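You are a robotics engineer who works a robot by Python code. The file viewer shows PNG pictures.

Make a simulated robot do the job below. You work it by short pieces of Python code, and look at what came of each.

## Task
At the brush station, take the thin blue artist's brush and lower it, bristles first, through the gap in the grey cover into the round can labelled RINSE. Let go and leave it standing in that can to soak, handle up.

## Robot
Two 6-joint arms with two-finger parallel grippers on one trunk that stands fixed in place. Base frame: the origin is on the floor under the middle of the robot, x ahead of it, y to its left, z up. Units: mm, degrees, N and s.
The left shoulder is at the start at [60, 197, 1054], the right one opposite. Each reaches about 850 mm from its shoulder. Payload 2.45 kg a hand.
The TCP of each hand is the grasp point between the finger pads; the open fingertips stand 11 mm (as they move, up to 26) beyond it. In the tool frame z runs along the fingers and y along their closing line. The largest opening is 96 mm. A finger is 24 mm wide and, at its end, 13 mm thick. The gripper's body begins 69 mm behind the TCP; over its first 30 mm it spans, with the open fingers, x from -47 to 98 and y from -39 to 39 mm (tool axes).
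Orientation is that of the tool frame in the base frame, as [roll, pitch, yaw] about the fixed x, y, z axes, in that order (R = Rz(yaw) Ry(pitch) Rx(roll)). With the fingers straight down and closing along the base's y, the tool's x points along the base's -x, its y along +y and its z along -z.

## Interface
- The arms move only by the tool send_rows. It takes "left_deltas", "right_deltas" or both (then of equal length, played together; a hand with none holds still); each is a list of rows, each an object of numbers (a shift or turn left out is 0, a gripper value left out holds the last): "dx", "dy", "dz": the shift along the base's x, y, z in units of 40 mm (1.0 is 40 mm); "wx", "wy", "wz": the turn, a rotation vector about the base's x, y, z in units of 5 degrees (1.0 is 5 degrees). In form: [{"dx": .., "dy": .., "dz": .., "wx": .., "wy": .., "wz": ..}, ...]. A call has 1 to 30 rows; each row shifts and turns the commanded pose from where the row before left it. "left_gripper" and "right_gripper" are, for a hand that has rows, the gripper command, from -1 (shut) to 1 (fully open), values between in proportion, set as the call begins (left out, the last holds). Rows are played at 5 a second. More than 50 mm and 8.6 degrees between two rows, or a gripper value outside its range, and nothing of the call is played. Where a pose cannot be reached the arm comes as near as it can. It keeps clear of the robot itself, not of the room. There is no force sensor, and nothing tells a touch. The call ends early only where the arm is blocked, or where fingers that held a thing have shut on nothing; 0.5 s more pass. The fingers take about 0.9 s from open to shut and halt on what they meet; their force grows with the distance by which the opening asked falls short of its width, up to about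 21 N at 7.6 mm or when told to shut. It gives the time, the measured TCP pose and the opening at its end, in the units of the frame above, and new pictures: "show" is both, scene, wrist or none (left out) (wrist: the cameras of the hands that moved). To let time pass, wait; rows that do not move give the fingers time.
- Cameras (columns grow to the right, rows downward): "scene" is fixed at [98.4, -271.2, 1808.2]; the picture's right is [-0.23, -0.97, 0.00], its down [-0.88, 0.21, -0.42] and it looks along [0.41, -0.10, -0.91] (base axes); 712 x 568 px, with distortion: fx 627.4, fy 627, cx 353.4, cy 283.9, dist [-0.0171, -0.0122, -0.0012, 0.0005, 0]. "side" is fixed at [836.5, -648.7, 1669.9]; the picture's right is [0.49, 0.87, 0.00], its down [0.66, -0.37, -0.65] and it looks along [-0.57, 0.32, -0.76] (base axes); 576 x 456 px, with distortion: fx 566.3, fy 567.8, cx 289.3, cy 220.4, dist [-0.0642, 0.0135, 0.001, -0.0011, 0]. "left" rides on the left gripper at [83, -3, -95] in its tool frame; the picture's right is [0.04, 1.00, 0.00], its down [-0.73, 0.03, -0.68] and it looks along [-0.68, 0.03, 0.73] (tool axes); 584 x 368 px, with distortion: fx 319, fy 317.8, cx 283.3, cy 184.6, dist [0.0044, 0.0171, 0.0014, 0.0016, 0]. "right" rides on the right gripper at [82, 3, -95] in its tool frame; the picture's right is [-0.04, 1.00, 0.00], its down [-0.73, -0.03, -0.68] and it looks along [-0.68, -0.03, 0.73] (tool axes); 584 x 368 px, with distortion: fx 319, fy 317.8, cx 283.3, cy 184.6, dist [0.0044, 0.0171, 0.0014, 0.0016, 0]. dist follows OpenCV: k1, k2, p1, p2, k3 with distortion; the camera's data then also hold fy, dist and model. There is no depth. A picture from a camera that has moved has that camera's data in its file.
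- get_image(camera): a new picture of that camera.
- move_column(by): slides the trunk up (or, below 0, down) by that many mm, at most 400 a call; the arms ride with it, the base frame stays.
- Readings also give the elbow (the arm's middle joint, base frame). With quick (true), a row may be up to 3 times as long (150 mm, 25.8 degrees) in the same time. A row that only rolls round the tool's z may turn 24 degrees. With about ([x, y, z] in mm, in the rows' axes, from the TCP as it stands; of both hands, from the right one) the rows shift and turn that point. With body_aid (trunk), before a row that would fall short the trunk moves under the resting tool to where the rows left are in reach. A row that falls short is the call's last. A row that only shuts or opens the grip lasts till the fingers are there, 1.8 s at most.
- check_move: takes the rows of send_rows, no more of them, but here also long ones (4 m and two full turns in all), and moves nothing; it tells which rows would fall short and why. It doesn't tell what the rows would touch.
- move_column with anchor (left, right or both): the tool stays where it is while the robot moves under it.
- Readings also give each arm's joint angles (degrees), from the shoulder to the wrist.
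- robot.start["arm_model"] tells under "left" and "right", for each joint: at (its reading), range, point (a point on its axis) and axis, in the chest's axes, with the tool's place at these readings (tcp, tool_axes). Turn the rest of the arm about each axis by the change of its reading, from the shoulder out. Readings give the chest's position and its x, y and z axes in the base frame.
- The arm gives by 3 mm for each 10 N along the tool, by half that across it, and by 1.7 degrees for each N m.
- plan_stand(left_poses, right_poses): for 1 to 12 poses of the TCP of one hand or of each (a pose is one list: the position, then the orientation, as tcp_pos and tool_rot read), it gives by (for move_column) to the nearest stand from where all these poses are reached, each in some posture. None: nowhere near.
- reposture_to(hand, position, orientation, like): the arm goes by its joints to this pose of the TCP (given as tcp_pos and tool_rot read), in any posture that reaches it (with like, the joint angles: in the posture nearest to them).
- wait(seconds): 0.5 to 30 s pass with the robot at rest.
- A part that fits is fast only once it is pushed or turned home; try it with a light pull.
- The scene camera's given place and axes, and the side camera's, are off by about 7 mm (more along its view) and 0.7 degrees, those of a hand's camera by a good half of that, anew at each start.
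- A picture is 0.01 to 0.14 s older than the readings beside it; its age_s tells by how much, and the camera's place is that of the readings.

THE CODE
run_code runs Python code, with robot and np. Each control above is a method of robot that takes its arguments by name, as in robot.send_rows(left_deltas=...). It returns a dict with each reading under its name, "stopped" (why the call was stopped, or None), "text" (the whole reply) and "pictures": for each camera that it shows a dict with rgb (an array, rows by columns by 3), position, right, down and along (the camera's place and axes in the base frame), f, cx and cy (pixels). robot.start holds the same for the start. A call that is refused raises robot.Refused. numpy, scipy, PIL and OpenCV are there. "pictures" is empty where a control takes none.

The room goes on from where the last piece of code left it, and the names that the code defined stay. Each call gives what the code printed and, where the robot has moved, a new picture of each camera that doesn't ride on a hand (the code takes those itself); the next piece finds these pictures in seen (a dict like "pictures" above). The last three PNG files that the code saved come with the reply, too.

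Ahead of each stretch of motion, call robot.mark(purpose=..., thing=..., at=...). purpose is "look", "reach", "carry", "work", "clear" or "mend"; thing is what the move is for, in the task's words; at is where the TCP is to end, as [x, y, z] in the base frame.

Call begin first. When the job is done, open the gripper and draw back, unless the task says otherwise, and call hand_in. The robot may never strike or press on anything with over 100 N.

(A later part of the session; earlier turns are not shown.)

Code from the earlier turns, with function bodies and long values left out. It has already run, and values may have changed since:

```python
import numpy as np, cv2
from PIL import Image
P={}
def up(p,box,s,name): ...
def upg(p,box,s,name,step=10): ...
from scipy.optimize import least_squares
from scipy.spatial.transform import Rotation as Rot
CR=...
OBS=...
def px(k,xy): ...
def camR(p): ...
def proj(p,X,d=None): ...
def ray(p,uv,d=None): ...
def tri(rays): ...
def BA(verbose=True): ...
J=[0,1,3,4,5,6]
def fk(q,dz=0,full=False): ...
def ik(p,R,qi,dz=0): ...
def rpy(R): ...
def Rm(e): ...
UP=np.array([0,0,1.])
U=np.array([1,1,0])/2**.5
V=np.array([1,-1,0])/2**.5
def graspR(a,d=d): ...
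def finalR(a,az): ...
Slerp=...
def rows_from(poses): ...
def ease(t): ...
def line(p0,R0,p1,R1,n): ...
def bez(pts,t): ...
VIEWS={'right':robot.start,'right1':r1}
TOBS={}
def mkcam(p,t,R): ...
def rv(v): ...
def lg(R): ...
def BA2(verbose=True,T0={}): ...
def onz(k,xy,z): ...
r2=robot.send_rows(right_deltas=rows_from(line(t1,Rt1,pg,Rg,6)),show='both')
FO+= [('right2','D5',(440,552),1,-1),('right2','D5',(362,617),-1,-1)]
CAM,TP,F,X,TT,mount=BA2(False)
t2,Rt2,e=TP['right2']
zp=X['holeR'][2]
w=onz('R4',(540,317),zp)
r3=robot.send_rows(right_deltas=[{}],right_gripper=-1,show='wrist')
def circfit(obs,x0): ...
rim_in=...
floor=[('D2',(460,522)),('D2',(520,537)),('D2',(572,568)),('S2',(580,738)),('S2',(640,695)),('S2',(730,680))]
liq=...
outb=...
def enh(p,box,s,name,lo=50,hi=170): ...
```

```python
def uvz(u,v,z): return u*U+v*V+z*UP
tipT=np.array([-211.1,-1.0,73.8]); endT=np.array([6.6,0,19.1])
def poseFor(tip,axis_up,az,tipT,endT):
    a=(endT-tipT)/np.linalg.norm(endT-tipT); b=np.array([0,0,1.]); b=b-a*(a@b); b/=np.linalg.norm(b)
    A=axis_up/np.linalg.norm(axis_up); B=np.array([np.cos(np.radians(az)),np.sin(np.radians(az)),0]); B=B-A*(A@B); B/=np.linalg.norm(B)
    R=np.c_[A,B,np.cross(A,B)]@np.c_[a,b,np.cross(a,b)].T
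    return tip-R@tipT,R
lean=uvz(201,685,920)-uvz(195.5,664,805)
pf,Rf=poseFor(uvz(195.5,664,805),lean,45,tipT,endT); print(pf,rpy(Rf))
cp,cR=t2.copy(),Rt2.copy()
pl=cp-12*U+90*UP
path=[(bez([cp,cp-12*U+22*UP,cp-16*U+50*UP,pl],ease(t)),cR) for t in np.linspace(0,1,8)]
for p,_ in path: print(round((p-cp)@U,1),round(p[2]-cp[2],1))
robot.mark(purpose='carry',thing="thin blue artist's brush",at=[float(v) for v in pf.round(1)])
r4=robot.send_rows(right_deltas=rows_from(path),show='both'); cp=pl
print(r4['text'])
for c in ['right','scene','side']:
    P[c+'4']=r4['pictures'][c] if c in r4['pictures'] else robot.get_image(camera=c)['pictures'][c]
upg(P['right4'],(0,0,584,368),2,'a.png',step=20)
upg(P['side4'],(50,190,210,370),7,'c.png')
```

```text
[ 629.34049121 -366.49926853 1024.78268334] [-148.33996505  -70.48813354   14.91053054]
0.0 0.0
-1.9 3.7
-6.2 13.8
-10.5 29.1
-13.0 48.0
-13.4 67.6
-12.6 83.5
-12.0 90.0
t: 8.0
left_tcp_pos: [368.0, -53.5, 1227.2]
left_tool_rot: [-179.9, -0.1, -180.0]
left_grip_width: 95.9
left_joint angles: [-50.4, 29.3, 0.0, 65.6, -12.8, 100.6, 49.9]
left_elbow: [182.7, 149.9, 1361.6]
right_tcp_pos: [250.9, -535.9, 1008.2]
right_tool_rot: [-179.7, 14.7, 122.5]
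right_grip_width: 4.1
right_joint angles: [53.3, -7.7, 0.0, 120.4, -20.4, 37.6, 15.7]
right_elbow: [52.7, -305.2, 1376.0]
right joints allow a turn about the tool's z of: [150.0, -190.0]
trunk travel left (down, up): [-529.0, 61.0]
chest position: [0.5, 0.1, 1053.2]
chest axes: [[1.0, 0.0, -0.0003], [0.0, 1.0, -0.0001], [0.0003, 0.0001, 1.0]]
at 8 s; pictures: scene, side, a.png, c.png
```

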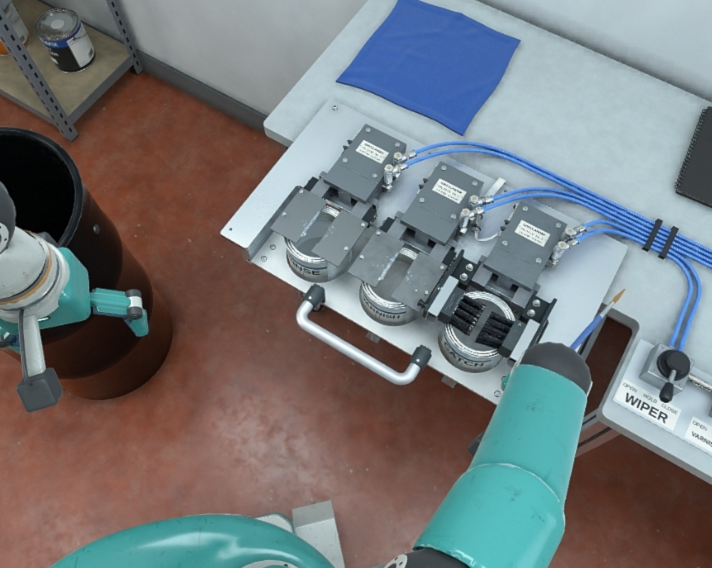

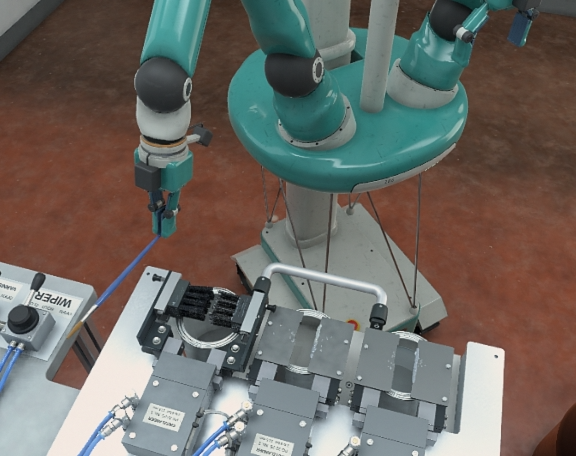

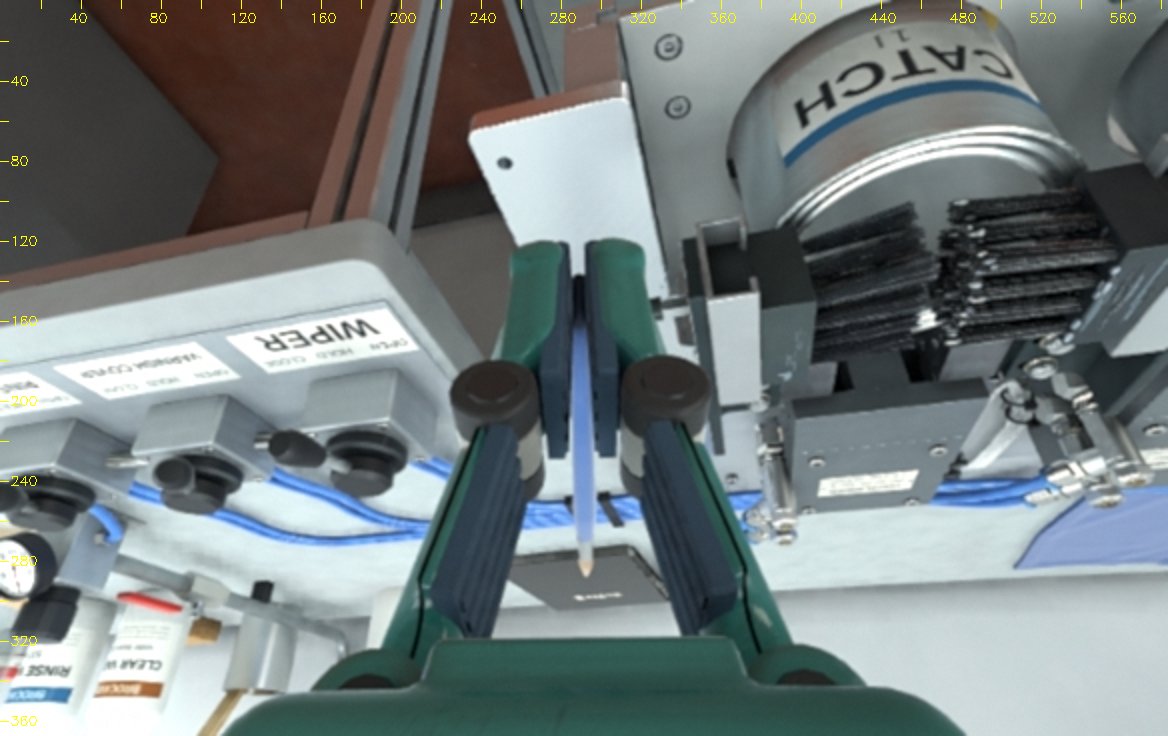

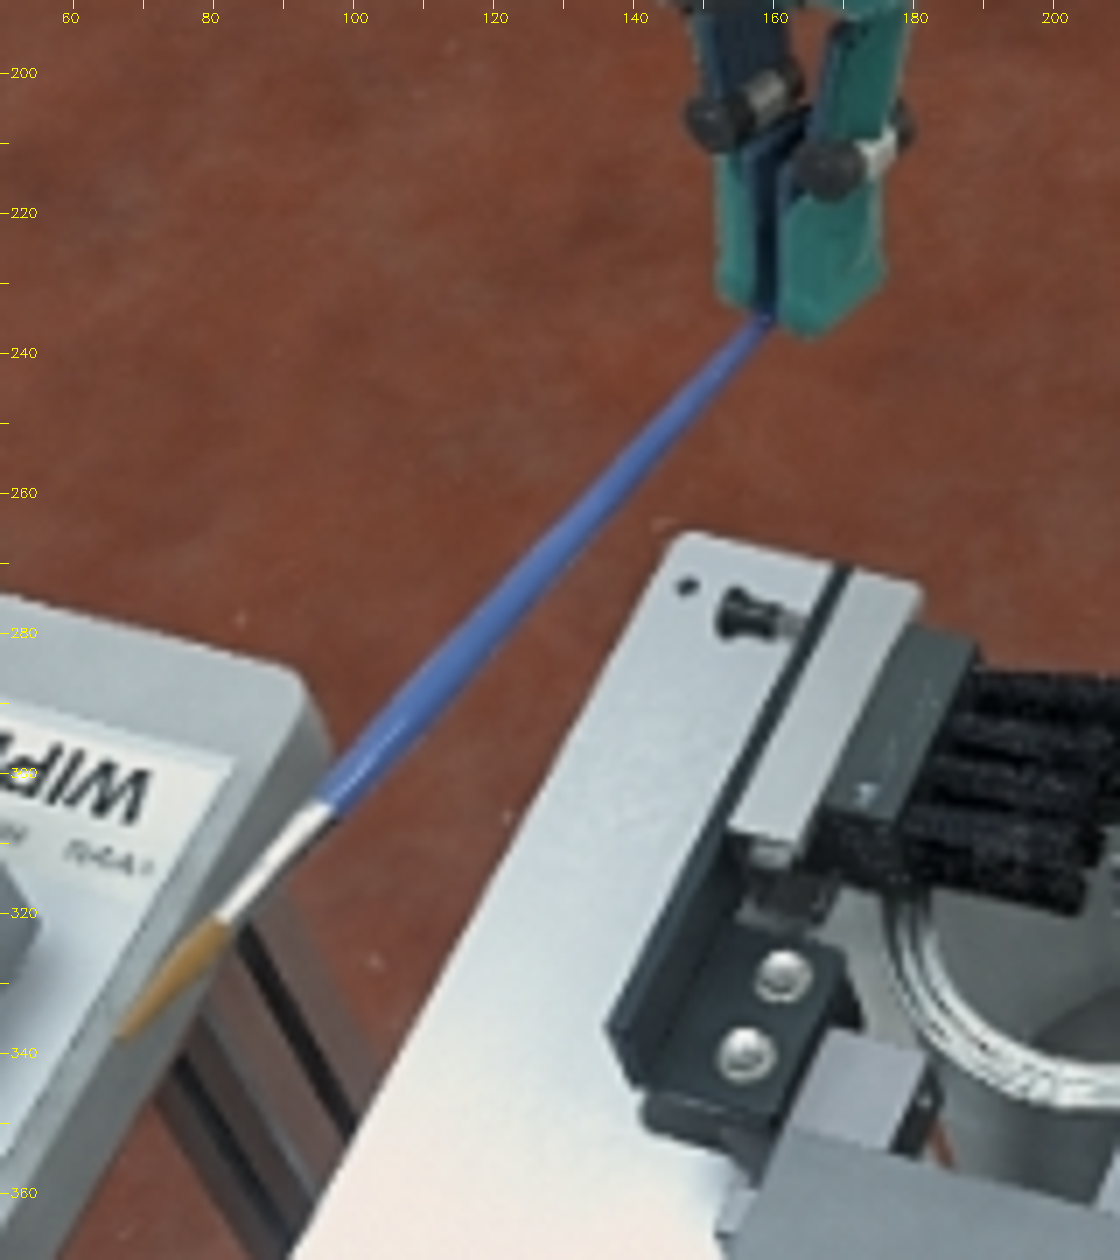

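```python
qn=np.array(r4['right_joint angles'])[J]
def plan(az,show=False):
    pf,Rf=poseFor(uvz(195.5,664,805),lean,az,tipT,endT)
    ph=pf+150*UP
    sl=Slerp([0,1],Rot.from_matrix([cR,Rf]))
    tip0=cp+cR@tipT; tip1=ph+Rf@tipT
    path=[]
    for t in np.linspace(0,1,27):
        e=ease(t); R=sl(e).as_matrix(); p=cp+(ph-cp)*e
        zt=bez([[tip0[2]],[1010],[1030],[tip1[2]]],e)[0]
        p[2]=zt-(R@tipT)[2]; path.append((p,R))
    q=qn.copy()
    for i,(p,R) in enumerate(path+[(pf+75*UP,Rf),(pf,Rf)]):
        q,e=ik(p,R,q); tp=p+R@tipT; pts=fk(q,full=True)[2]
        if show or i>=26: print(az,p.round(0),q.round(0),round(e,1),'tip uvz',round(tp@U),round(tp@V),round(tp[2]),'wrist',pts[4].round(0),'elb',pts[2].round(0))
    return path,pf,Rf
plan(35);plan(55)
path,pf,Rf=plan(45,True)
rows=rows_from(path)
print(max(np.hypot(np.hypot(r['dx'],r['dy']),r['dz'])*40 for r in rows),max(np.hypot(np.hypot(r['wx'],r['wy']),r['wz'])*5 for r in rows))
print(robot.check_move(right_deltas=rows+[dict(dz=-1.25)]*3)['text'])
```

```text
35 [ 627. -364. 1175.] [28. 24. 76. 61. 58. 89.] 0.0 tip uvz 195 664 955 wrist [ 462. -494. 1245.] elb [ 208. -371. 1302.]
35 [ 627. -364. 1100.] [31. 28. 83. 68. 56. 76.] 0.0 tip uvz 195 664 880 wrist [ 462. -494. 1170.] elb [ 222. -384. 1284.]
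35 [ 627. -364. 1025.] [33. 34. 87. 74. 55. 63.] 0.0 tip uvz 195 664 805 wrist [ 462. -494. 1095.] elb [ 243. -398. 1254.]
55 [ 632. -369. 1174.] [31. 42. 42. 58. 87. 96.] 0.0 tip uvz 195 664 955 wrist [ 518. -550. 1230.] elb [ 276. -394. 1221.]
55 [ 632. -369. 1099.] [33. 44. 53. 59. 83. 84.] 0.0 tip uvz 195 664 880 wrist [ 518. -550. 1155.] elb [ 277. -403. 1210.]
55 [ 632. -369. 1024.] [35. 49. 57. 60. 80. 75.] 0.0 tip uvz 195 664 805 wrist [ 518. -550. 1080.] elb [ 286. -413. 1181.]
45 [ 251. -534. 1009.] [ 53.  -8. 121. -20.  37.  16.] 0.0 tip uvz -250 772 992 wrist [ 220. -486. 1223.] elb [  55. -306. 1373.]
45 [ 252. -534. 1010.] [ 53.  -7. 120. -20.  38.  16.] 0.0 tip uvz -250 773 992 wrist [ 222. -487. 1225.] elb [  55. -306. 1373.]
45 [ 257. -532. 1015.] [ 52.  -7. 119. -19.  40.  17.] 0.0 tip uvz -248 774 993 wrist [ 227. -489. 1230.] elb [  56. -308. 1373.]
45 [ 265. -528. 1022.] [ 51.  -7. 116. -18.  44.  18.] 0.0 tip uvz -244 775 994 wrist [ 236. -492. 1239.] elb [  58. -310. 1372.]
45 [ 275. -524. 1032.] [ 49.  -6. 113. -16.  48.  20.] 0.0 tip uvz -240 776 995 wrist [ 247. -496. 1251.] elb [  61. -313. 1371.]
45 [ 287. -518. 1045.] [ 47.  -5. 109. -14.  54.  22.] 0.0 tip uvz -234 776 997 wrist [ 260. -502. 1264.] elb [  65. -318. 1369.]
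45 [ 302. -512. 1059.] [ 45.  -3. 104. -11.  60.  25.] 0.0 tip uvz -226 776 999 wrist [ 275. -508. 1279.] elb [  72. -324. 1366.]
45 [ 318. -504. 1076.] [43. -1. 98. -8. 66. 29.] 0.0 tip uvz -215 775 1001 wrist [ 291. -515. 1295.] elb [  81. -331. 1363.]
45 [ 336. -497. 1093.] [41.  1. 92. -5. 72. 32.] 0.0 tip uvz -203 773 1003 wrist [ 307. -523. 1311.] elb [  92. -338. 1359.]
45 [ 355. -488. 1111.] [40.  4. 85. -1. 79. 37.] 0.0 tip uvz -188 769 1005 wrist [ 324. -531. 1326.] elb [ 105. -346. 1353.]
45 [ 376. -479. 1129.] [39.  7. 79.  2. 85. 42.] 0.0 tip uvz -171 764 1007 wrist [ 341. -539. 1340.] elb [ 120. -355. 1346.]
45 [ 397. -470. 1147.] [37. 10. 71.  7. 90. 48.] 0.0 tip uvz -151 757 1008 wrist [ 357. -546. 1351.] elb [ 136. -362. 1338.]
45 [ 418. -460. 1163.] [36. 14. 65. 11. 95. 54.] 0.0 tip uvz -128 750 1009 wrist [ 372. -553. 1359.] elb [ 153. -370. 1329.]
45 [ 440. -450. 1177.] [36. 17. 58. 16. 98. 60.] 0.0 tip uvz -103 741 1008 wrist [ 387. -558. 1364.] elb [ 169. -376. 1318.]
45 [ 462. -441. 1189.] [ 35.  21.  53.  21. 100.  67.] 0.0 tip uvz -75 731 1007 wrist [ 400. -562. 1365.] elb [ 184. -381. 1308.]
45 [ 483. -431. 1199.] [ 34.  23.  49.  26. 101.  74.] 0.0 tip uvz -46 722 1005 wrist [ 413. -564. 1362.] elb [ 197. -385. 1298.]
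45 [ 504. -422. 1205.] [ 34.  26.  46.  31. 100.  80.] 0.0 tip uvz -16 712 1002 wrist [ 425. -564. 1355.] elb [ 208. -387. 1290.]
45 [ 525. -413. 1208.] [33. 27. 46. 35. 98. 84.] 0.0 tip uvz 15 703 997 wrist [ 435. -563. 1345.] elb [ 215. -388. 1285.]
45 [ 544. -404. 1208.] [32. 28. 47. 39. 94. 88.] 0.0 tip uvz 46 694 992 wrist [ 445. -560. 1332.] elb [ 220. -388. 1281.]
45 [ 562. -396. 1206.] [32. 29. 49. 43. 90. 90.] 0.0 tip uvz 76 687 987 wrist [ 454. -555. 1317.] elb [ 224. -388. 1279.]
45 [ 578. -389. 1202.] [32. 29. 52. 46. 86. 92.] 0.0 tip uvz 104 680 980 wrist [ 462. -550. 1302.] elb [ 227. -387. 1277.]
45 [ 593. -383. 1196.] [31. 30. 55. 50. 82. 92.] 0.0 tip uvz 129 675 974 wrist [ 469. -544. 1286.] elb [ 229. -386. 1276.]
45 [ 605. -377. 1190.] [31. 30. 57. 52. 79. 93.] 0.0 tip uvz 152 671 968 wrist [ 475. -538. 1271.] elb [ 232. -386. 1275.]
45 [ 615. -373. 1184.] [30. 31. 59. 55. 76. 92.] 0.0 tip uvz 170 668 963 wrist [ 480. -533. 1257.] elb [ 234. -385. 1273.]
45 [ 623. -369. 1179.] [30. 31. 61. 57. 74. 92.] 0.0 tip uvz 184 666 959 wrist [ 484. -528. 1247.] elb [ 236. -385. 1272.]
45 [ 628. -367. 1176.] [30. 31. 62. 58. 73. 92.] 0.0 tip uvz 192 664 956 wrist [ 487. -526. 1240.] elb [ 238. -385. 1271.]
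45 [ 629. -366. 1175.] [30. 32. 62. 59. 72. 92.] 0.0 tip uvz 196 664 955 wrist [ 487. -525. 1238.] elb [ 238. -385. 1270.]
45 [ 629. -366. 1100.] [32. 35. 70. 62. 69. 80.] 0.0 tip uvz 195 664 880 wrist [ 487. -525. 1163.] elb [ 247. -395. 1253.]
45 [ 629. -366. 1025.] [35. 41. 74. 65. 67. 69.] 0.0 tip uvz 195 664 805 wrist [ 487. -525. 1088.] elb [ 262. -408. 1223.]
28.932307915435878 6.749985109333727
every row is in reach
at 8 s; pictures: scene, side
```

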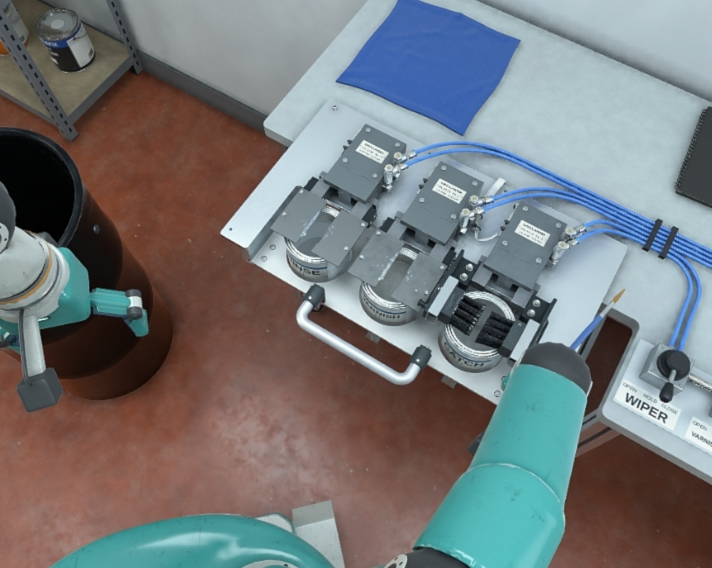

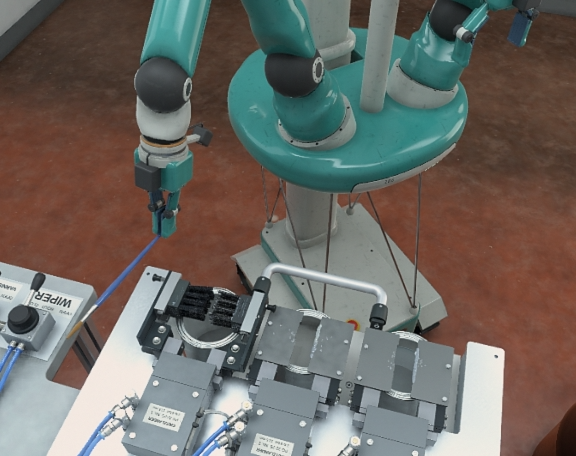

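```python
r5=robot.send_rows(right_deltas=rows,show='both'); cp,cR=path[-1]
print(r5['text'],cp,rpy(cR))
for c in ['right','scene','side']:
    P[c+'5']=r5['pictures'][c] if c in r5['pictures'] else robot.get_image(camera=c)['pictures'][c]
upg(P['right5'],(170,170,410,340),6,'a.png')
upg(P['scene5'],(260,90,440,290),6,'b.png')
upg(P['side5'],(330,250,490,456),6,'c.png')
```

```text
t: 13.5
left_tcp_pos: [367.9, -54.7, 1227.3]
left_tool_rot: [-179.9, -0.1, -180.0]
left_grip_width: 95.9
left_joint angles: [-50.4, 29.3, 0.0, 65.6, -12.8, 100.5, 49.9]
left_elbow: [183.3, 150.2, 1362.0]
right_tcp_pos: [628.7, -365.8, 1172.8]
right_tool_rot: [-148.5, -70.5, 15.3]
right_grip_width: 4.1
right_joint angles: [29.9, 31.5, 0.0, 62.1, 58.7, 72.8, 91.4]
right_elbow: [238.6, -384.9, 1270.7]
right joints allow a turn about the tool's z of: [80.0, -260.0]
trunk travel left (down, up): [-529.0, 61.0]
chest position: [0.6, -0.0, 1053.2]
chest axes: [[1.0, 0.0, -0.0005], [0.0, 1.0, 0.0], [0.0005, 0.0, 1.0]] [ 629.34049121 -366.49926853 1174.78268334] [-148.33996505  -70.48813354   14.91053054]
at 14 s; pictures: scene, side, a.png, b.png, c.png
```

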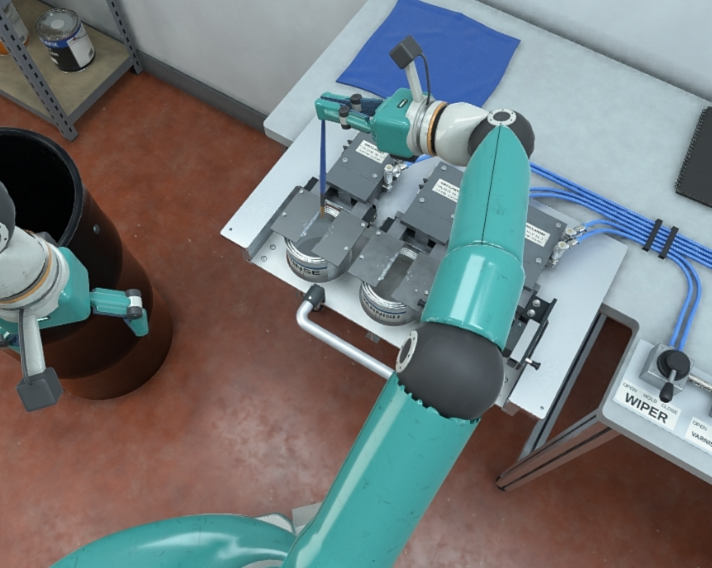

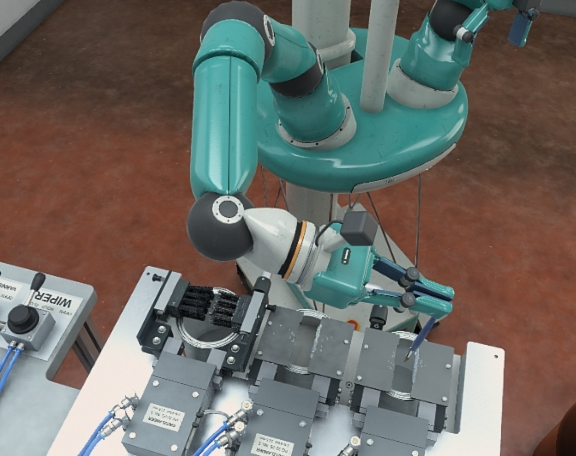

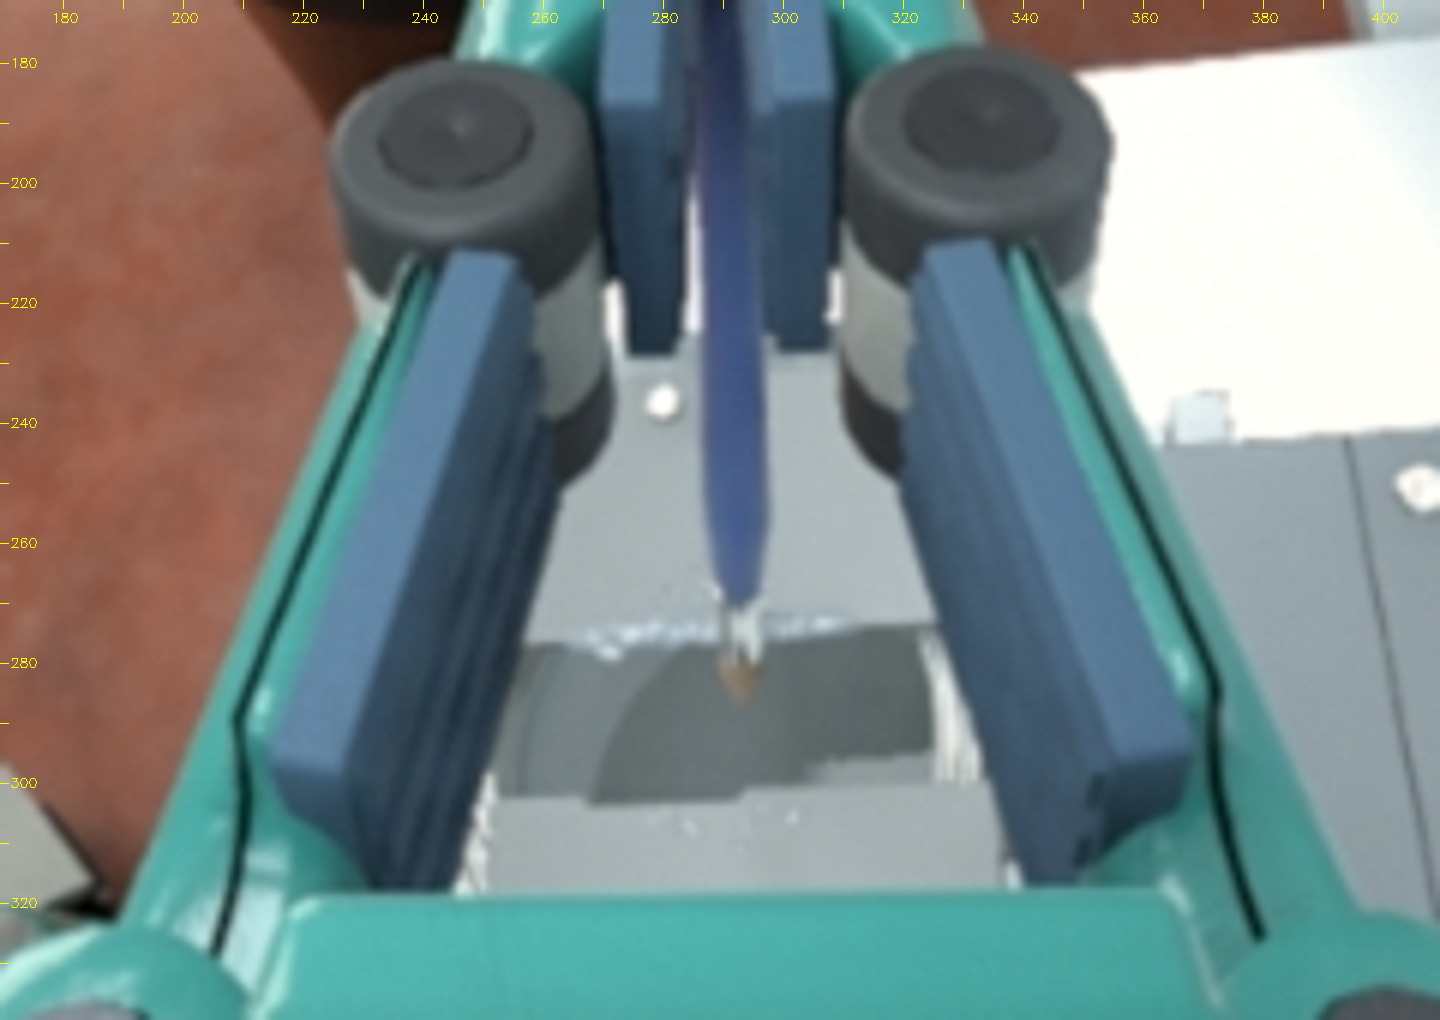

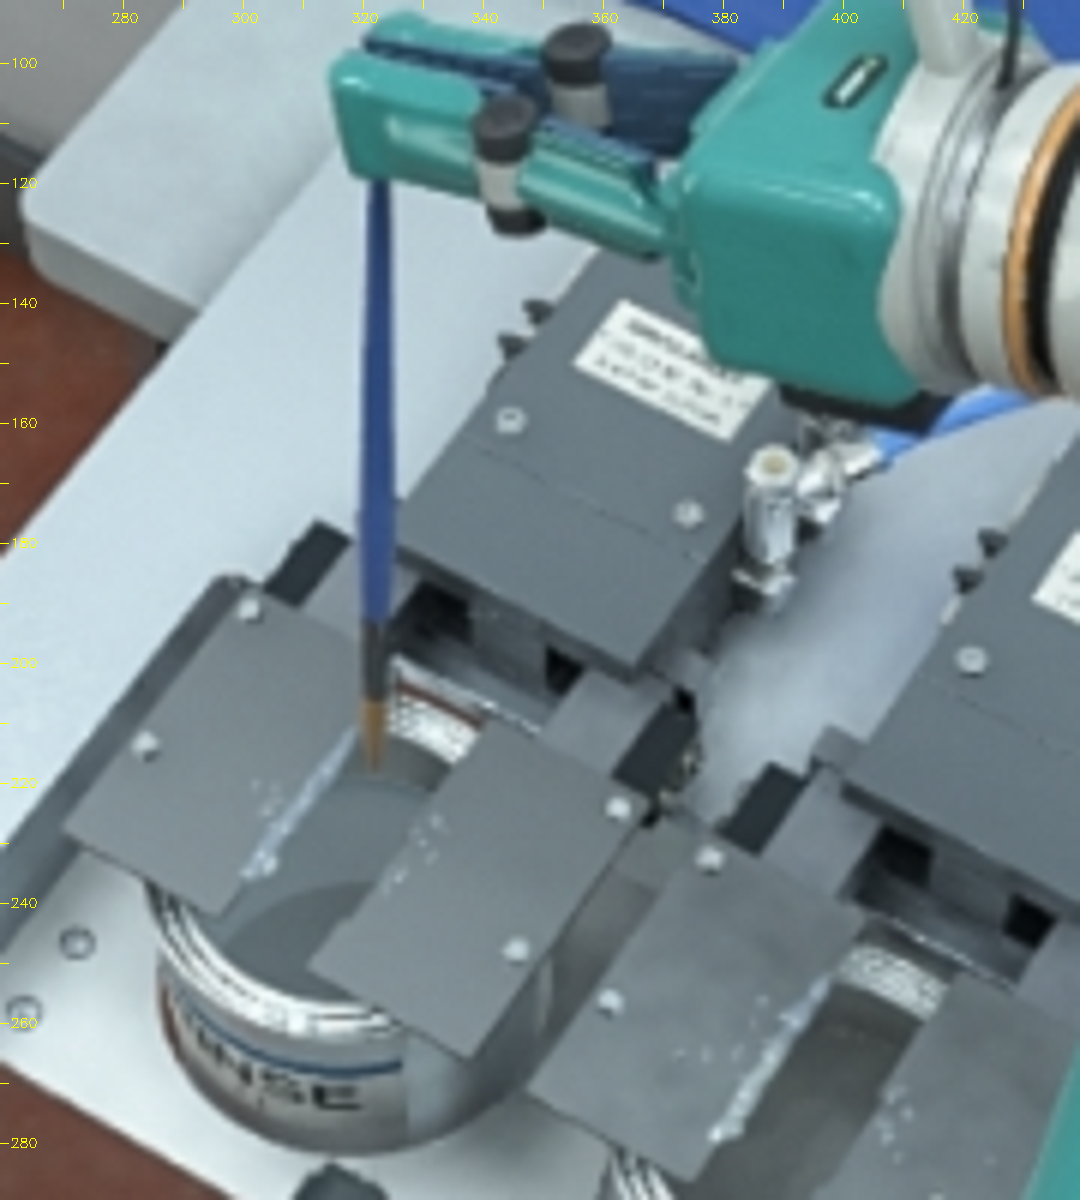

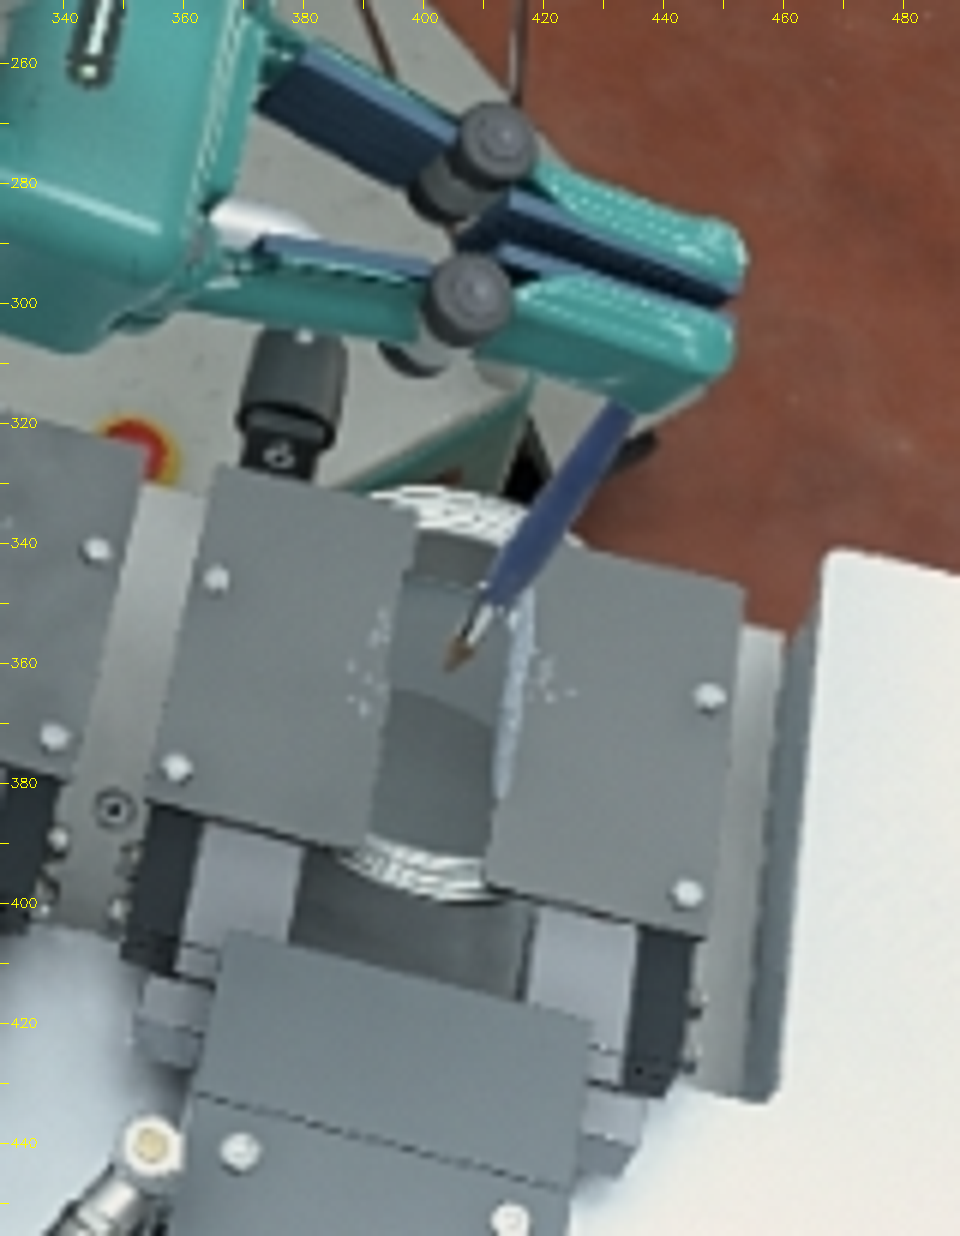

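```python
CR.update({'R9':('right5',170,170,6),'S9':('scene',260,90,6),'D9':('side',330,250,6),'RA':('right4',0,0,2),'DA':('side',50,190,7)})
VIEWS['right4']=r4; VIEWS['right5']=r5
for n,v in dict(cLF=(662,401),rcLF=(1421,488)).items(): OBS[n]['R9']=v
for n,v in dict(holeR=(504,163),tR1=(668,46.5),tR2=(677.5,106.5),ccRF=(817,462),ccLF=(938,451),ccRB=(809,511),ccLB=(913,502)).items(): OBS[n]['RA']=v
TOBS['tip']=[('right5','R9',(741,704)),('right5','S9',(374,773)),('right5','D9',(448,671)),('right4','DA',(118,1040)),('right4','RA',(586,576))]
TOBS['fb']=[('right5','R9',(741,666)),('right5','S9',(375,699)),('right5','D9',(467,641)),('right4','DA',(224,921))]
TOBS['fh']=[('right5','R9',(740,600)),('right5','S9',(376,617)),('right5','D9',(494,599)),('right4','DA',(329,803))]
CAM,TP,F,X,TT,mount=BA2(True,T0={'tip':tipT,'fb':[-184,-1,65],'fh':[-154,-1,56]})
t5,Rt5,e=TP['right5']
def show(w): return np.array([w@U,w@V,w[2]]).round(1)
for n in TT: print(n,show(t5+Rt5@TT[n]),show(tri([ray(CAM[px(k,xy)[0]],px(k,xy)[1]) for v,k,xy in TOBS[n] if v=='right5'])))
print('rim',circfit(rim_in+[('R9',(922,650)),('R9',(933,720)),('R9',(497,780))],[195,657,922,42]))
print('floor',circfit(floor+[('R9',(590,795)),('R9',(615,720)),('R9',(675,650))],[195,657,853,48]))
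```

```text
scene [-4.39  1.5   4.26 -0.18 -0.08 -0.1 ]
side [ 0.73 -1.    2.73 -0.52  0.23  0.2 ]
left [-3.2   0.06 -5.68  0.04 -0.16  0.16]
right [-2.32 -1.49 -4.39  0.04 -0.01  0.05]
right [ 277.8 -339.1 1185.2] [ 0.51 -1.39  2.24 -0.21  0.12  0.13]
right1 [ 256.5 -517.1  969.9] [-0.04  0.03 -1.07  0.1  -0.1  -0.  ]
right2 [ 259.2 -526.6  919.3] [ 0.48  0.23  0.03 -0.11 -0.3  -0.01]
right4 [ 250.1 -534.5 1008.2] [-0.75  1.37  0.02 -0.06  0.09 -0.15]
right5 [ 629.3 -365.5 1170.3] [ 0.64  0.26 -2.5  -0.    0.03  0.01]
F [10.62 25.7  11.99  0.09] [[0.6, 0.0], [-0.1, 0.2], [0.5, 0.2], [-0.3, -0.9], [-0.3, -0.1], [-0.5, 0.1], [-0.2, -0.2], [0.0, 0.4], [0.5, -0.3], [0.4, -0.1], [0.2, -0.1], [0.3, 0.4]]
holeL [ 650.5 -184.8  897.1] uv 329.3 590.7 [0.2, 0.0, 0.3, 0.1]
holeR [ 250.2 -583.7  897.1] uv -235.8 589.6 [0.2, 0.3, 0.1, 0.2]
cLF [ 636.8 -276.5  934.8] uv 254.7 645.8 [0.2, 0.3, 0.4, 0.4]
cLB [ 671.7 -311.9  934.8] uv 254.4 695.5 [0.3, 0.1, 0.1]
cRF [ 552.6 -359.7  934.8] uv 136.5 645.1 [0.1, 0.2, 0.3, 0.3]
cRB [ 588.1 -395.4  934.8] uv 136.2 695.4 [0.1, 0.2, 0.2, 0.1]
rcLF [ 710.7 -393.5  942.2] uv 224.3 780.8 [0.4, 0.1, 0.4, 0.3]
rcRF [ 670.2 -434.8  942.2] uv 166.5 781.3 [0.0, 0.1, 0.1, 0.2]
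hset [ 495.3 -288.6  906.2] uv 146.2 554.3 [0.1, 0.0, 0.2, 0.1]
tL1 [ 608.5 -227.7  851.1] uv 269.3 591.3 [0.1, 0.1, 0.0]
tL2 [ 627.1 -246.3  851.1] uv 269.3 617.6 [0.1, 0.0, 0.0]
tR1 [ 294.6 -540.3  851.1] uv -173.7 590.4 [0.1, 0.1, 0.1, 0.1, 0.2]
tR2 [ 313.4 -558.5  851.1] uv -173.3 616.6 [0.2, 0.3, 0.1, 0.1]
wF [ 383.  -604.6  935.8] uv -156.7 698.3 [0.2, 0.1, 0.1]
wB [ 396.3 -618.   935.5] uv -156.8 717.3 [0.2, 0.1, 0.2]
wFo [ 309.  -555.1  956.6] uv -174.0 611.0 [0.1, 0.1, 0.0]
wFi [ 319.7 -543.9  956.2] uv -158.5 610.7 [0.5, 0.1, 0.3]
wBo [ 356.6 -602.9  956.9] uv -174.1 678.5 [0.1, 0.1, 0.1]
wBi [ 367.8 -591.5  956.7] uv -158.2 678.3 [0.1, 0.0, 0.1]
ccRF [ 460.6 -643.3  942. ] uv -129.2 780.5 [0.3, 0.2, 0.5, 0.4, 0.6, 0.4]
ccLF [ 501.8 -602.4  942.1] uv -71.1 780.9 [0.1, 0.1, 0.3, 0.3, 0.2, 0.4]
ccRB [ 512.8 -695.5  942.3] uv -129.2 854.4 [0.4, 0.1, 0.3, 0.2]
ccLB [ 554.1 -654.7  942.2] uv -71.1 854.8 [0.1, 0.2, 0.5, 0.4, 0.4, 0.5]
b_fh [ 346.3 -665.4  904.9] uv -225.6 715.4 [0.4, 0.8, 0.5, 0.7, 0.1]
b_fb [ 362.8 -691.6  905.4] uv -232.5 745.5 [0.6, 0.3, 0.3, 0.2, 0.4]
b_tip [ 377.9 -715.8  902.8] uv -239.0 773.4 [0.3, 0.0, 0.2]
b_end [ 258.  -525.9  899.1] uv -189.4 554.3 [0.2, 0.2, 0.2, 0.1]
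knob [ 298.5 -582.9  946.5] uv -201.1 623.3 [0.3, 0.3, 0.3, 0.4]
gLF [ 582.1 -285.6  931.5] uv 209.7 613.5 [0.2, 0.2, 0.4]
gLB [ 645.9 -348.8  931.5] uv 210.1 703.4 [0.3, 0.2, 0.4]
gRF [ 561.8 -305.1  931.1] uv 181.5 613.0 [0.5, 0.1, 0.4, 0.3]
gRB [ 625.2 -368.9  931.4] uv 181.3 702.9 [0.2, 0.1]
oLF [ 617.6 -249.6  931.4] uv 260.2 613.2 [0.6, 0.5, 0.1]
oRF [ 526.4 -340.7  931.3] uv 131.4 613.1 [0.1, 0.3, 0.2, 0.5]
brkB [ 389.3 -639.7  955.4] uv -177.0 727.6 [0.1, 0.8, 0.3]
tip [-213.4   -1.2   71.2] [0.5, 0.5, 0.2, 0.2, 0.3]
fb [-185.4   -0.4   63. ] [0.6, 0.4, 0.6, 0.3]
fh [-155.5   -0.3   55.7] [0.3, 0.5, 0.4, 0.4]
tip [192.7 663.  949.1] [192.5 663.2 949.7]
fb [193.  668.9 977.7] [193.3 668.8 976.7]
fh [ 194.7  674.4 1008. ] [ 195.   674.1 1006.9]
rim (array([195.6, 650.6, 917.7,  42.5]), array([ 0.4, -0. ,  0.8,  0.4, -0.3, -0.4, -0.4, -0.7, -0.9,  0.3, -0.9,
       -0.6,  0.7,  1.1, -0. ,  2.2, -0.3,  0.6, -0.2, -1.7,  0.1]))
floor (array([196.9, 650.5, 821. ,  47.9]), array([ 0.4,  0.2, -0.5,  1.2,  0.8, -1.2,  0. , -0.3, -0.7,  0.7]))
at 14 s; pictures: none, as the robot has not moved
```

```python
from scipy.ndimage import map_coordinates, gaussian_filter1d
AV={}
for c,k in [('right','right5'),('scene','scene'),('side','side')]:
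    AV[k]=np.mean([robot.get_image(camera=c)['pictures'][c]['rgb'].astype(float) for _ in range(4)],0)
AV['scene']=np.mean([P[k]['rgb'].astype(float) for k in ['scene1','scene2','scene4']],0)
AV['side']=np.mean([P[k]['rgb'].astype(float) for k in ['side','side1','side2','side3','side4']],0)
for k in ['right','left','right1','right2','right4']: AV[k]=P[k]['rgb'].astype(float)
def circ(u,v,z,r,a): a=np.radians(np.atleast_1d(a)); return np.outer(u+r*np.cos(a),U)+np.outer(v+r*np.sin(a),V)+z*UP
def overlay(k,box,s,name,circs,lo=50,hi=200):
    im=np.clip((AV[k]-lo)*255/(hi-lo),0,255).astype(np.uint8)
    im=np.array(Image.fromarray(im).crop(box).resize(((box[2]-box[0])*s,(box[3]-box[1])*s),Image.BICUBIC)).copy()
    for cc,col in circs:
        for q in (proj(CAM[k],circ(*cc,np.arange(0,360,4)))+.5-box[:2])*s: cv2.circle(im,(int(q[0]),int(q[1])),2,col,-1)
    Image.fromarray(im).save(name)
cs=[((195.6,650.6,917.7,42.5),(255,0,0)),((195.6,650.6,821,48),(0,255,0)),((195.6,650.6,807,55),(255,255,0)),((195.6,650.6,872,54),(255,0,255))]
overlay('right5',(235,235,355,325),11,'a.png',cs)
overlay('scene',(270,190,370,290),11,'b.png',cs)
overlay('side',(355,320,455,420),11,'c.png',cs)
print(show(CAM['right5']['position']))
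```

```text
[ 118.6  724.  1279.1]
at 14 s; pictures: a.png, b.png, c.png
```

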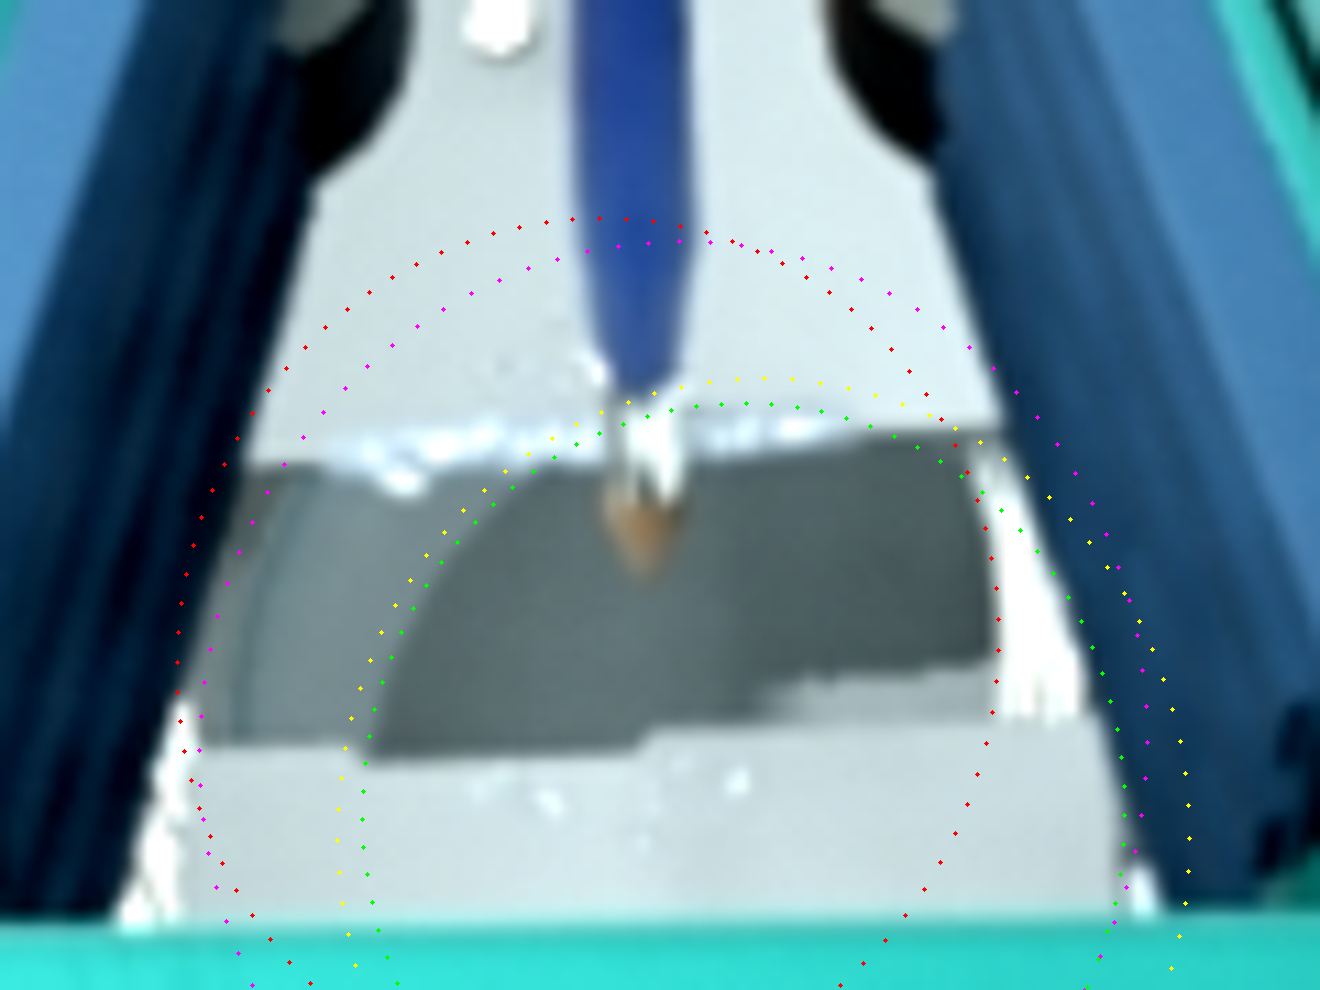

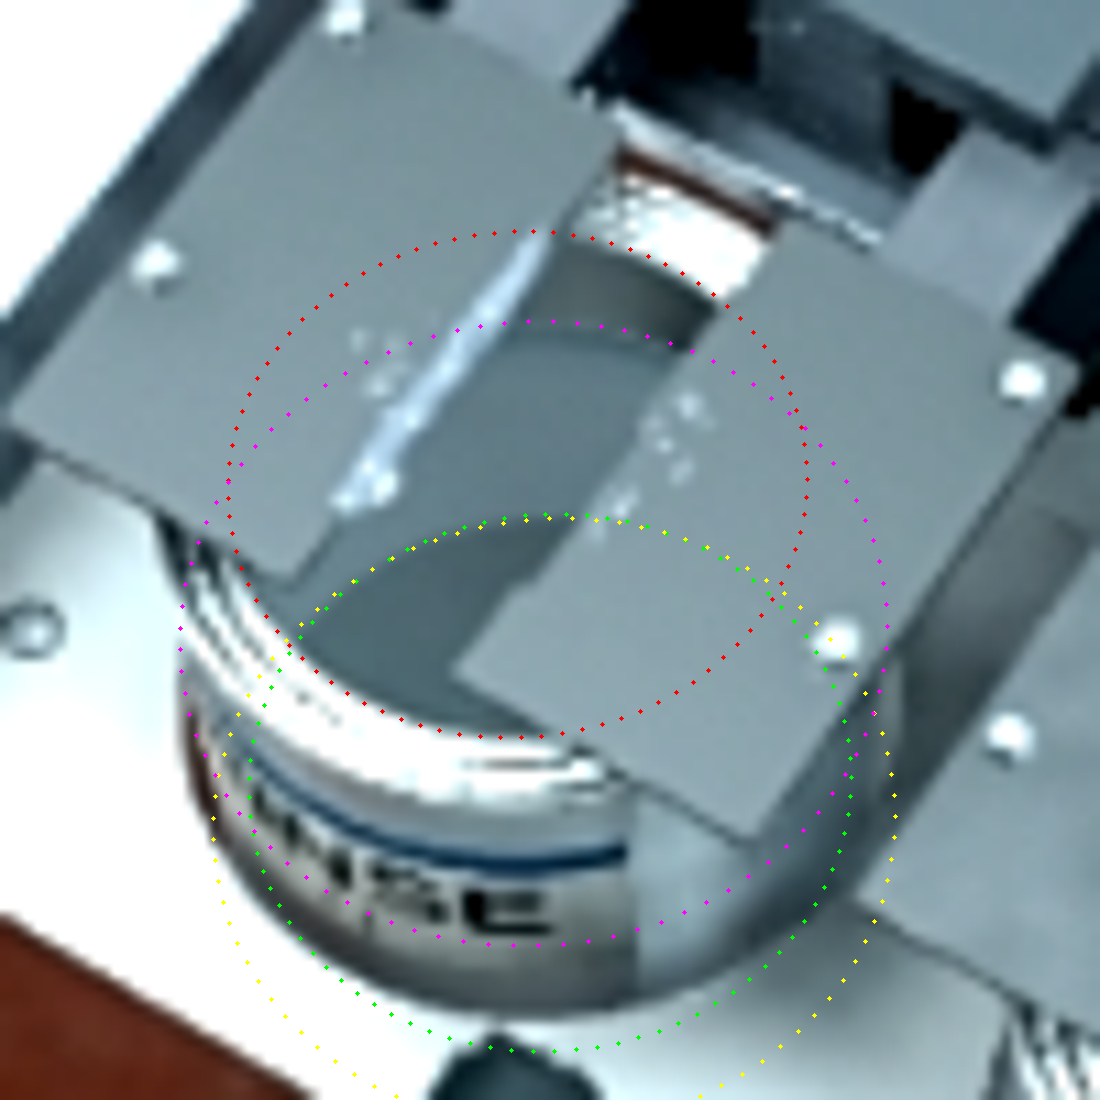

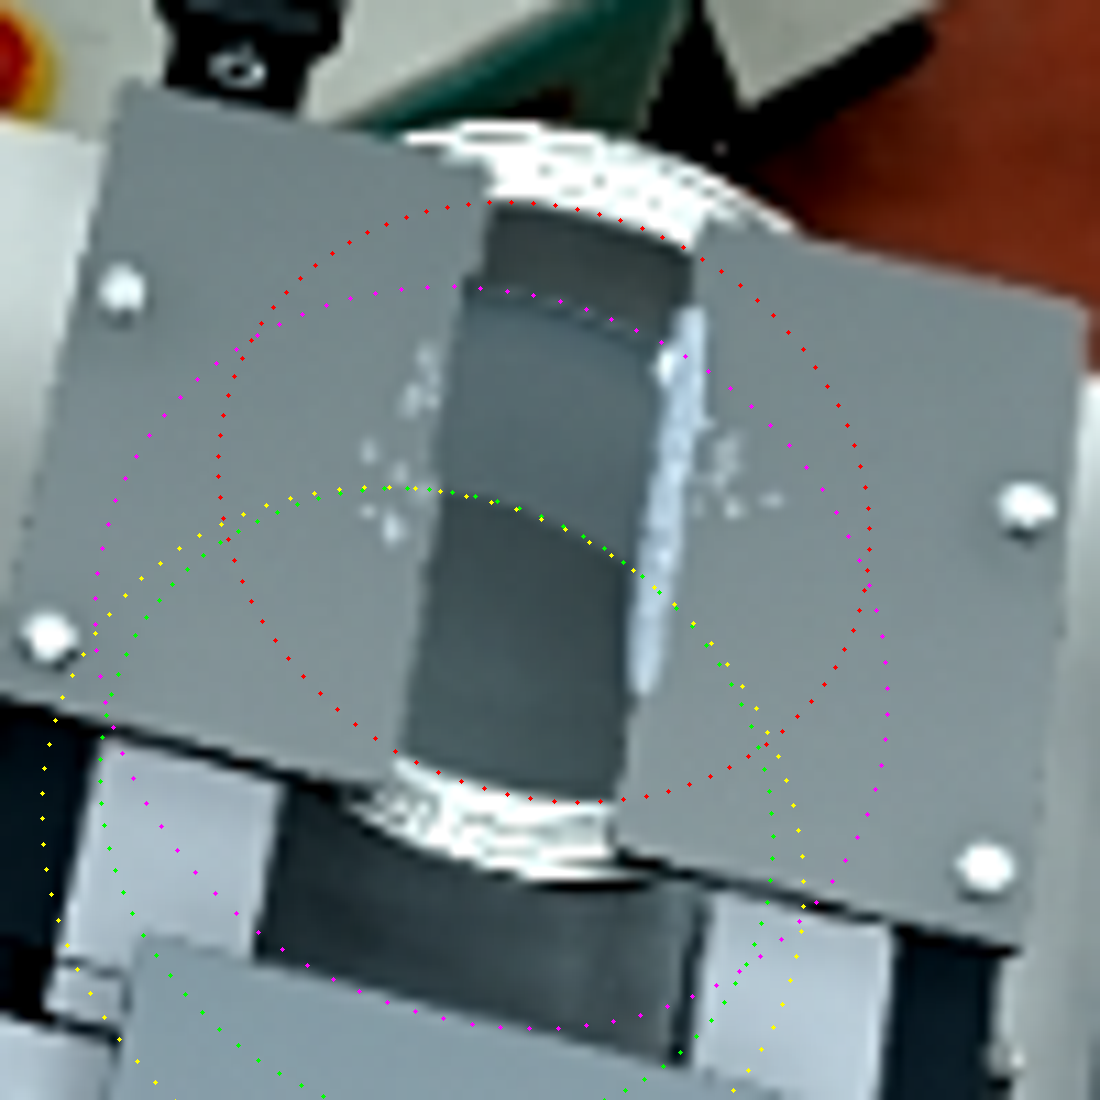

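```python
def edgepts(k,box0,s,poly,n=6,hw=2.2,ch=None):
    img=AV[k].mean(2) if ch is None else AV[k]@np.array(ch,float)
    pts=np.array(poly,float)/s+box0-.5; out=[]
    for a,b in zip(pts[:-1],pts[1:]):
        t=(b-a)/np.linalg.norm(b-a); nn=np.array([-t[1],t[0]])
        for f in (np.arange(n)+.5)/n:
            c=a+(b-a)*f; o=np.arange(-hw-1,hw+1,0.05)
            pr=np.mean([map_coordinates(img,[(c[1]+o*nn[1]+j*t[1]),(c[0]+o*nn[0]+j*t[0])],order=3) for j in (-.5,0,.5)],0)
            g=np.abs(gaussian_filter1d(pr,10,order=1)); g[np.abs(o)>hw]=0
            out.append((k,c+o[g.argmax()]*nn))
    return out
E={'floor':edgepts('right5',[235,235],11,[(378,735),(410,635),(460,548),(525,485)])+edgepts('scene',[270,190],11,[(315,625),(390,560),(470,528),(555,517)])+edgepts('side',[355,320],11,[(452,494),(540,517),(618,560)]),
'liq':edgepts('right5',[235,235],11,[(226,725),(240,610),(285,500)],ch=[-1,0,1],hw=2)+edgepts('scene',[270,190],11,[(520,333),(600,335),(680,352)])+edgepts('side',[355,320],11,[(480,288),(560,300),(640,335)])+edgepts('right',[220,130],7,[(565,604),(640,602),(705,577)],ch=[-1,0,1]),
'rim':edgepts('right5',[235,235],11,[(970,480),(990,560),(997,640)])+edgepts('right5',[235,235],11,[(195,715),(196,740)],n=5)+edgepts('scene',[270,190],11,[(580,243),(650,262),(705,295)])+edgepts('scene',[270,190],11,[(320,665),(410,718),(510,737)])+edgepts('side',[355,320],11,[(510,204),(600,215),(680,245)])+edgepts('side',[355,320],11,[(425,767),(510,793),(595,800)]),
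'line':[]}
for k,xy in [('S2',(530,830)),('S2',(590,874)),('S2',(650,896)),('S2',(720,902)),('S2',(775,892)),('R2',(570,378)),('R2',(640,381)),('R2',(700,402)),('R2',(750,440)),('L3',(505,281)),('L3',(580,287)),('L3',(660,320)),('L3',(730,378))]:
    E['line'].append(px(k,xy))
RY={n:[(k,uv) for k,uv in l] for n,l in E.items()}
ks=['right5','scene','side','right','left']
def resc(z,tie):
    r=[]
    for i,n in enumerate(E):
        for k,uv in E[n]:
            j=ks.index(k); t,v=ray(CAM[k],uv+z[10+2*j:12+2*j]); w=t+v*(z[2+2*i]-t[2])/v[2]
            r.append((np.hypot(w@U-z[0],w@V-z[1])-z[3+2*i])/0.5)
    return np.r_[r,z[10:]/0.25,(z[3]-z[5])*tie]
for tie in [0,3]:
    s=least_squares(resc,np.r_[195.6,650.6,815,51,876,51,917,42.5,890,54,np.zeros(10)],args=(tie,),loss='soft_l1')
    print(s.x.round(1),np.sqrt(np.diag(np.linalg.inv(s.jac.T@s.jac)))[:10].round(1),s.fun.std())
```

```text
[ 1.955e+02  6.510e+02  8.294e+02  4.510e+01  8.769e+02  5.000e+01
  9.210e+02  4.240e+01  8.913e+02  4.960e+01  0.000e+00 -1.000e-01
  5.000e-01 -1.300e+00  2.000e-01 -8.000e-01 -4.000e-01 -7.000e-01
 -0.000e+00  1.000e-01] [0.4 0.3 1.7 0.7 1.3 0.6 0.8 0.1 1.4 0.9] 1.8294068772068943
[ 1.955e+02  6.509e+02  8.270e+02  4.610e+01  8.778e+02  4.940e+01
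  9.205e+02  4.250e+01  8.920e+02  4.990e+01 -1.000e-01 -2.000e-01
  5.000e-01 -1.100e+00  1.000e-01 -7.000e-01 -3.000e-01 -6.000e-01
 -0.000e+00  1.000e-01] [0.4 0.3 1.8 0.7 1.3 0.6 0.8 0.1 1.4 0.9] 1.9349608095572797
at 14 s; pictures: none, as the robot has not moved
```

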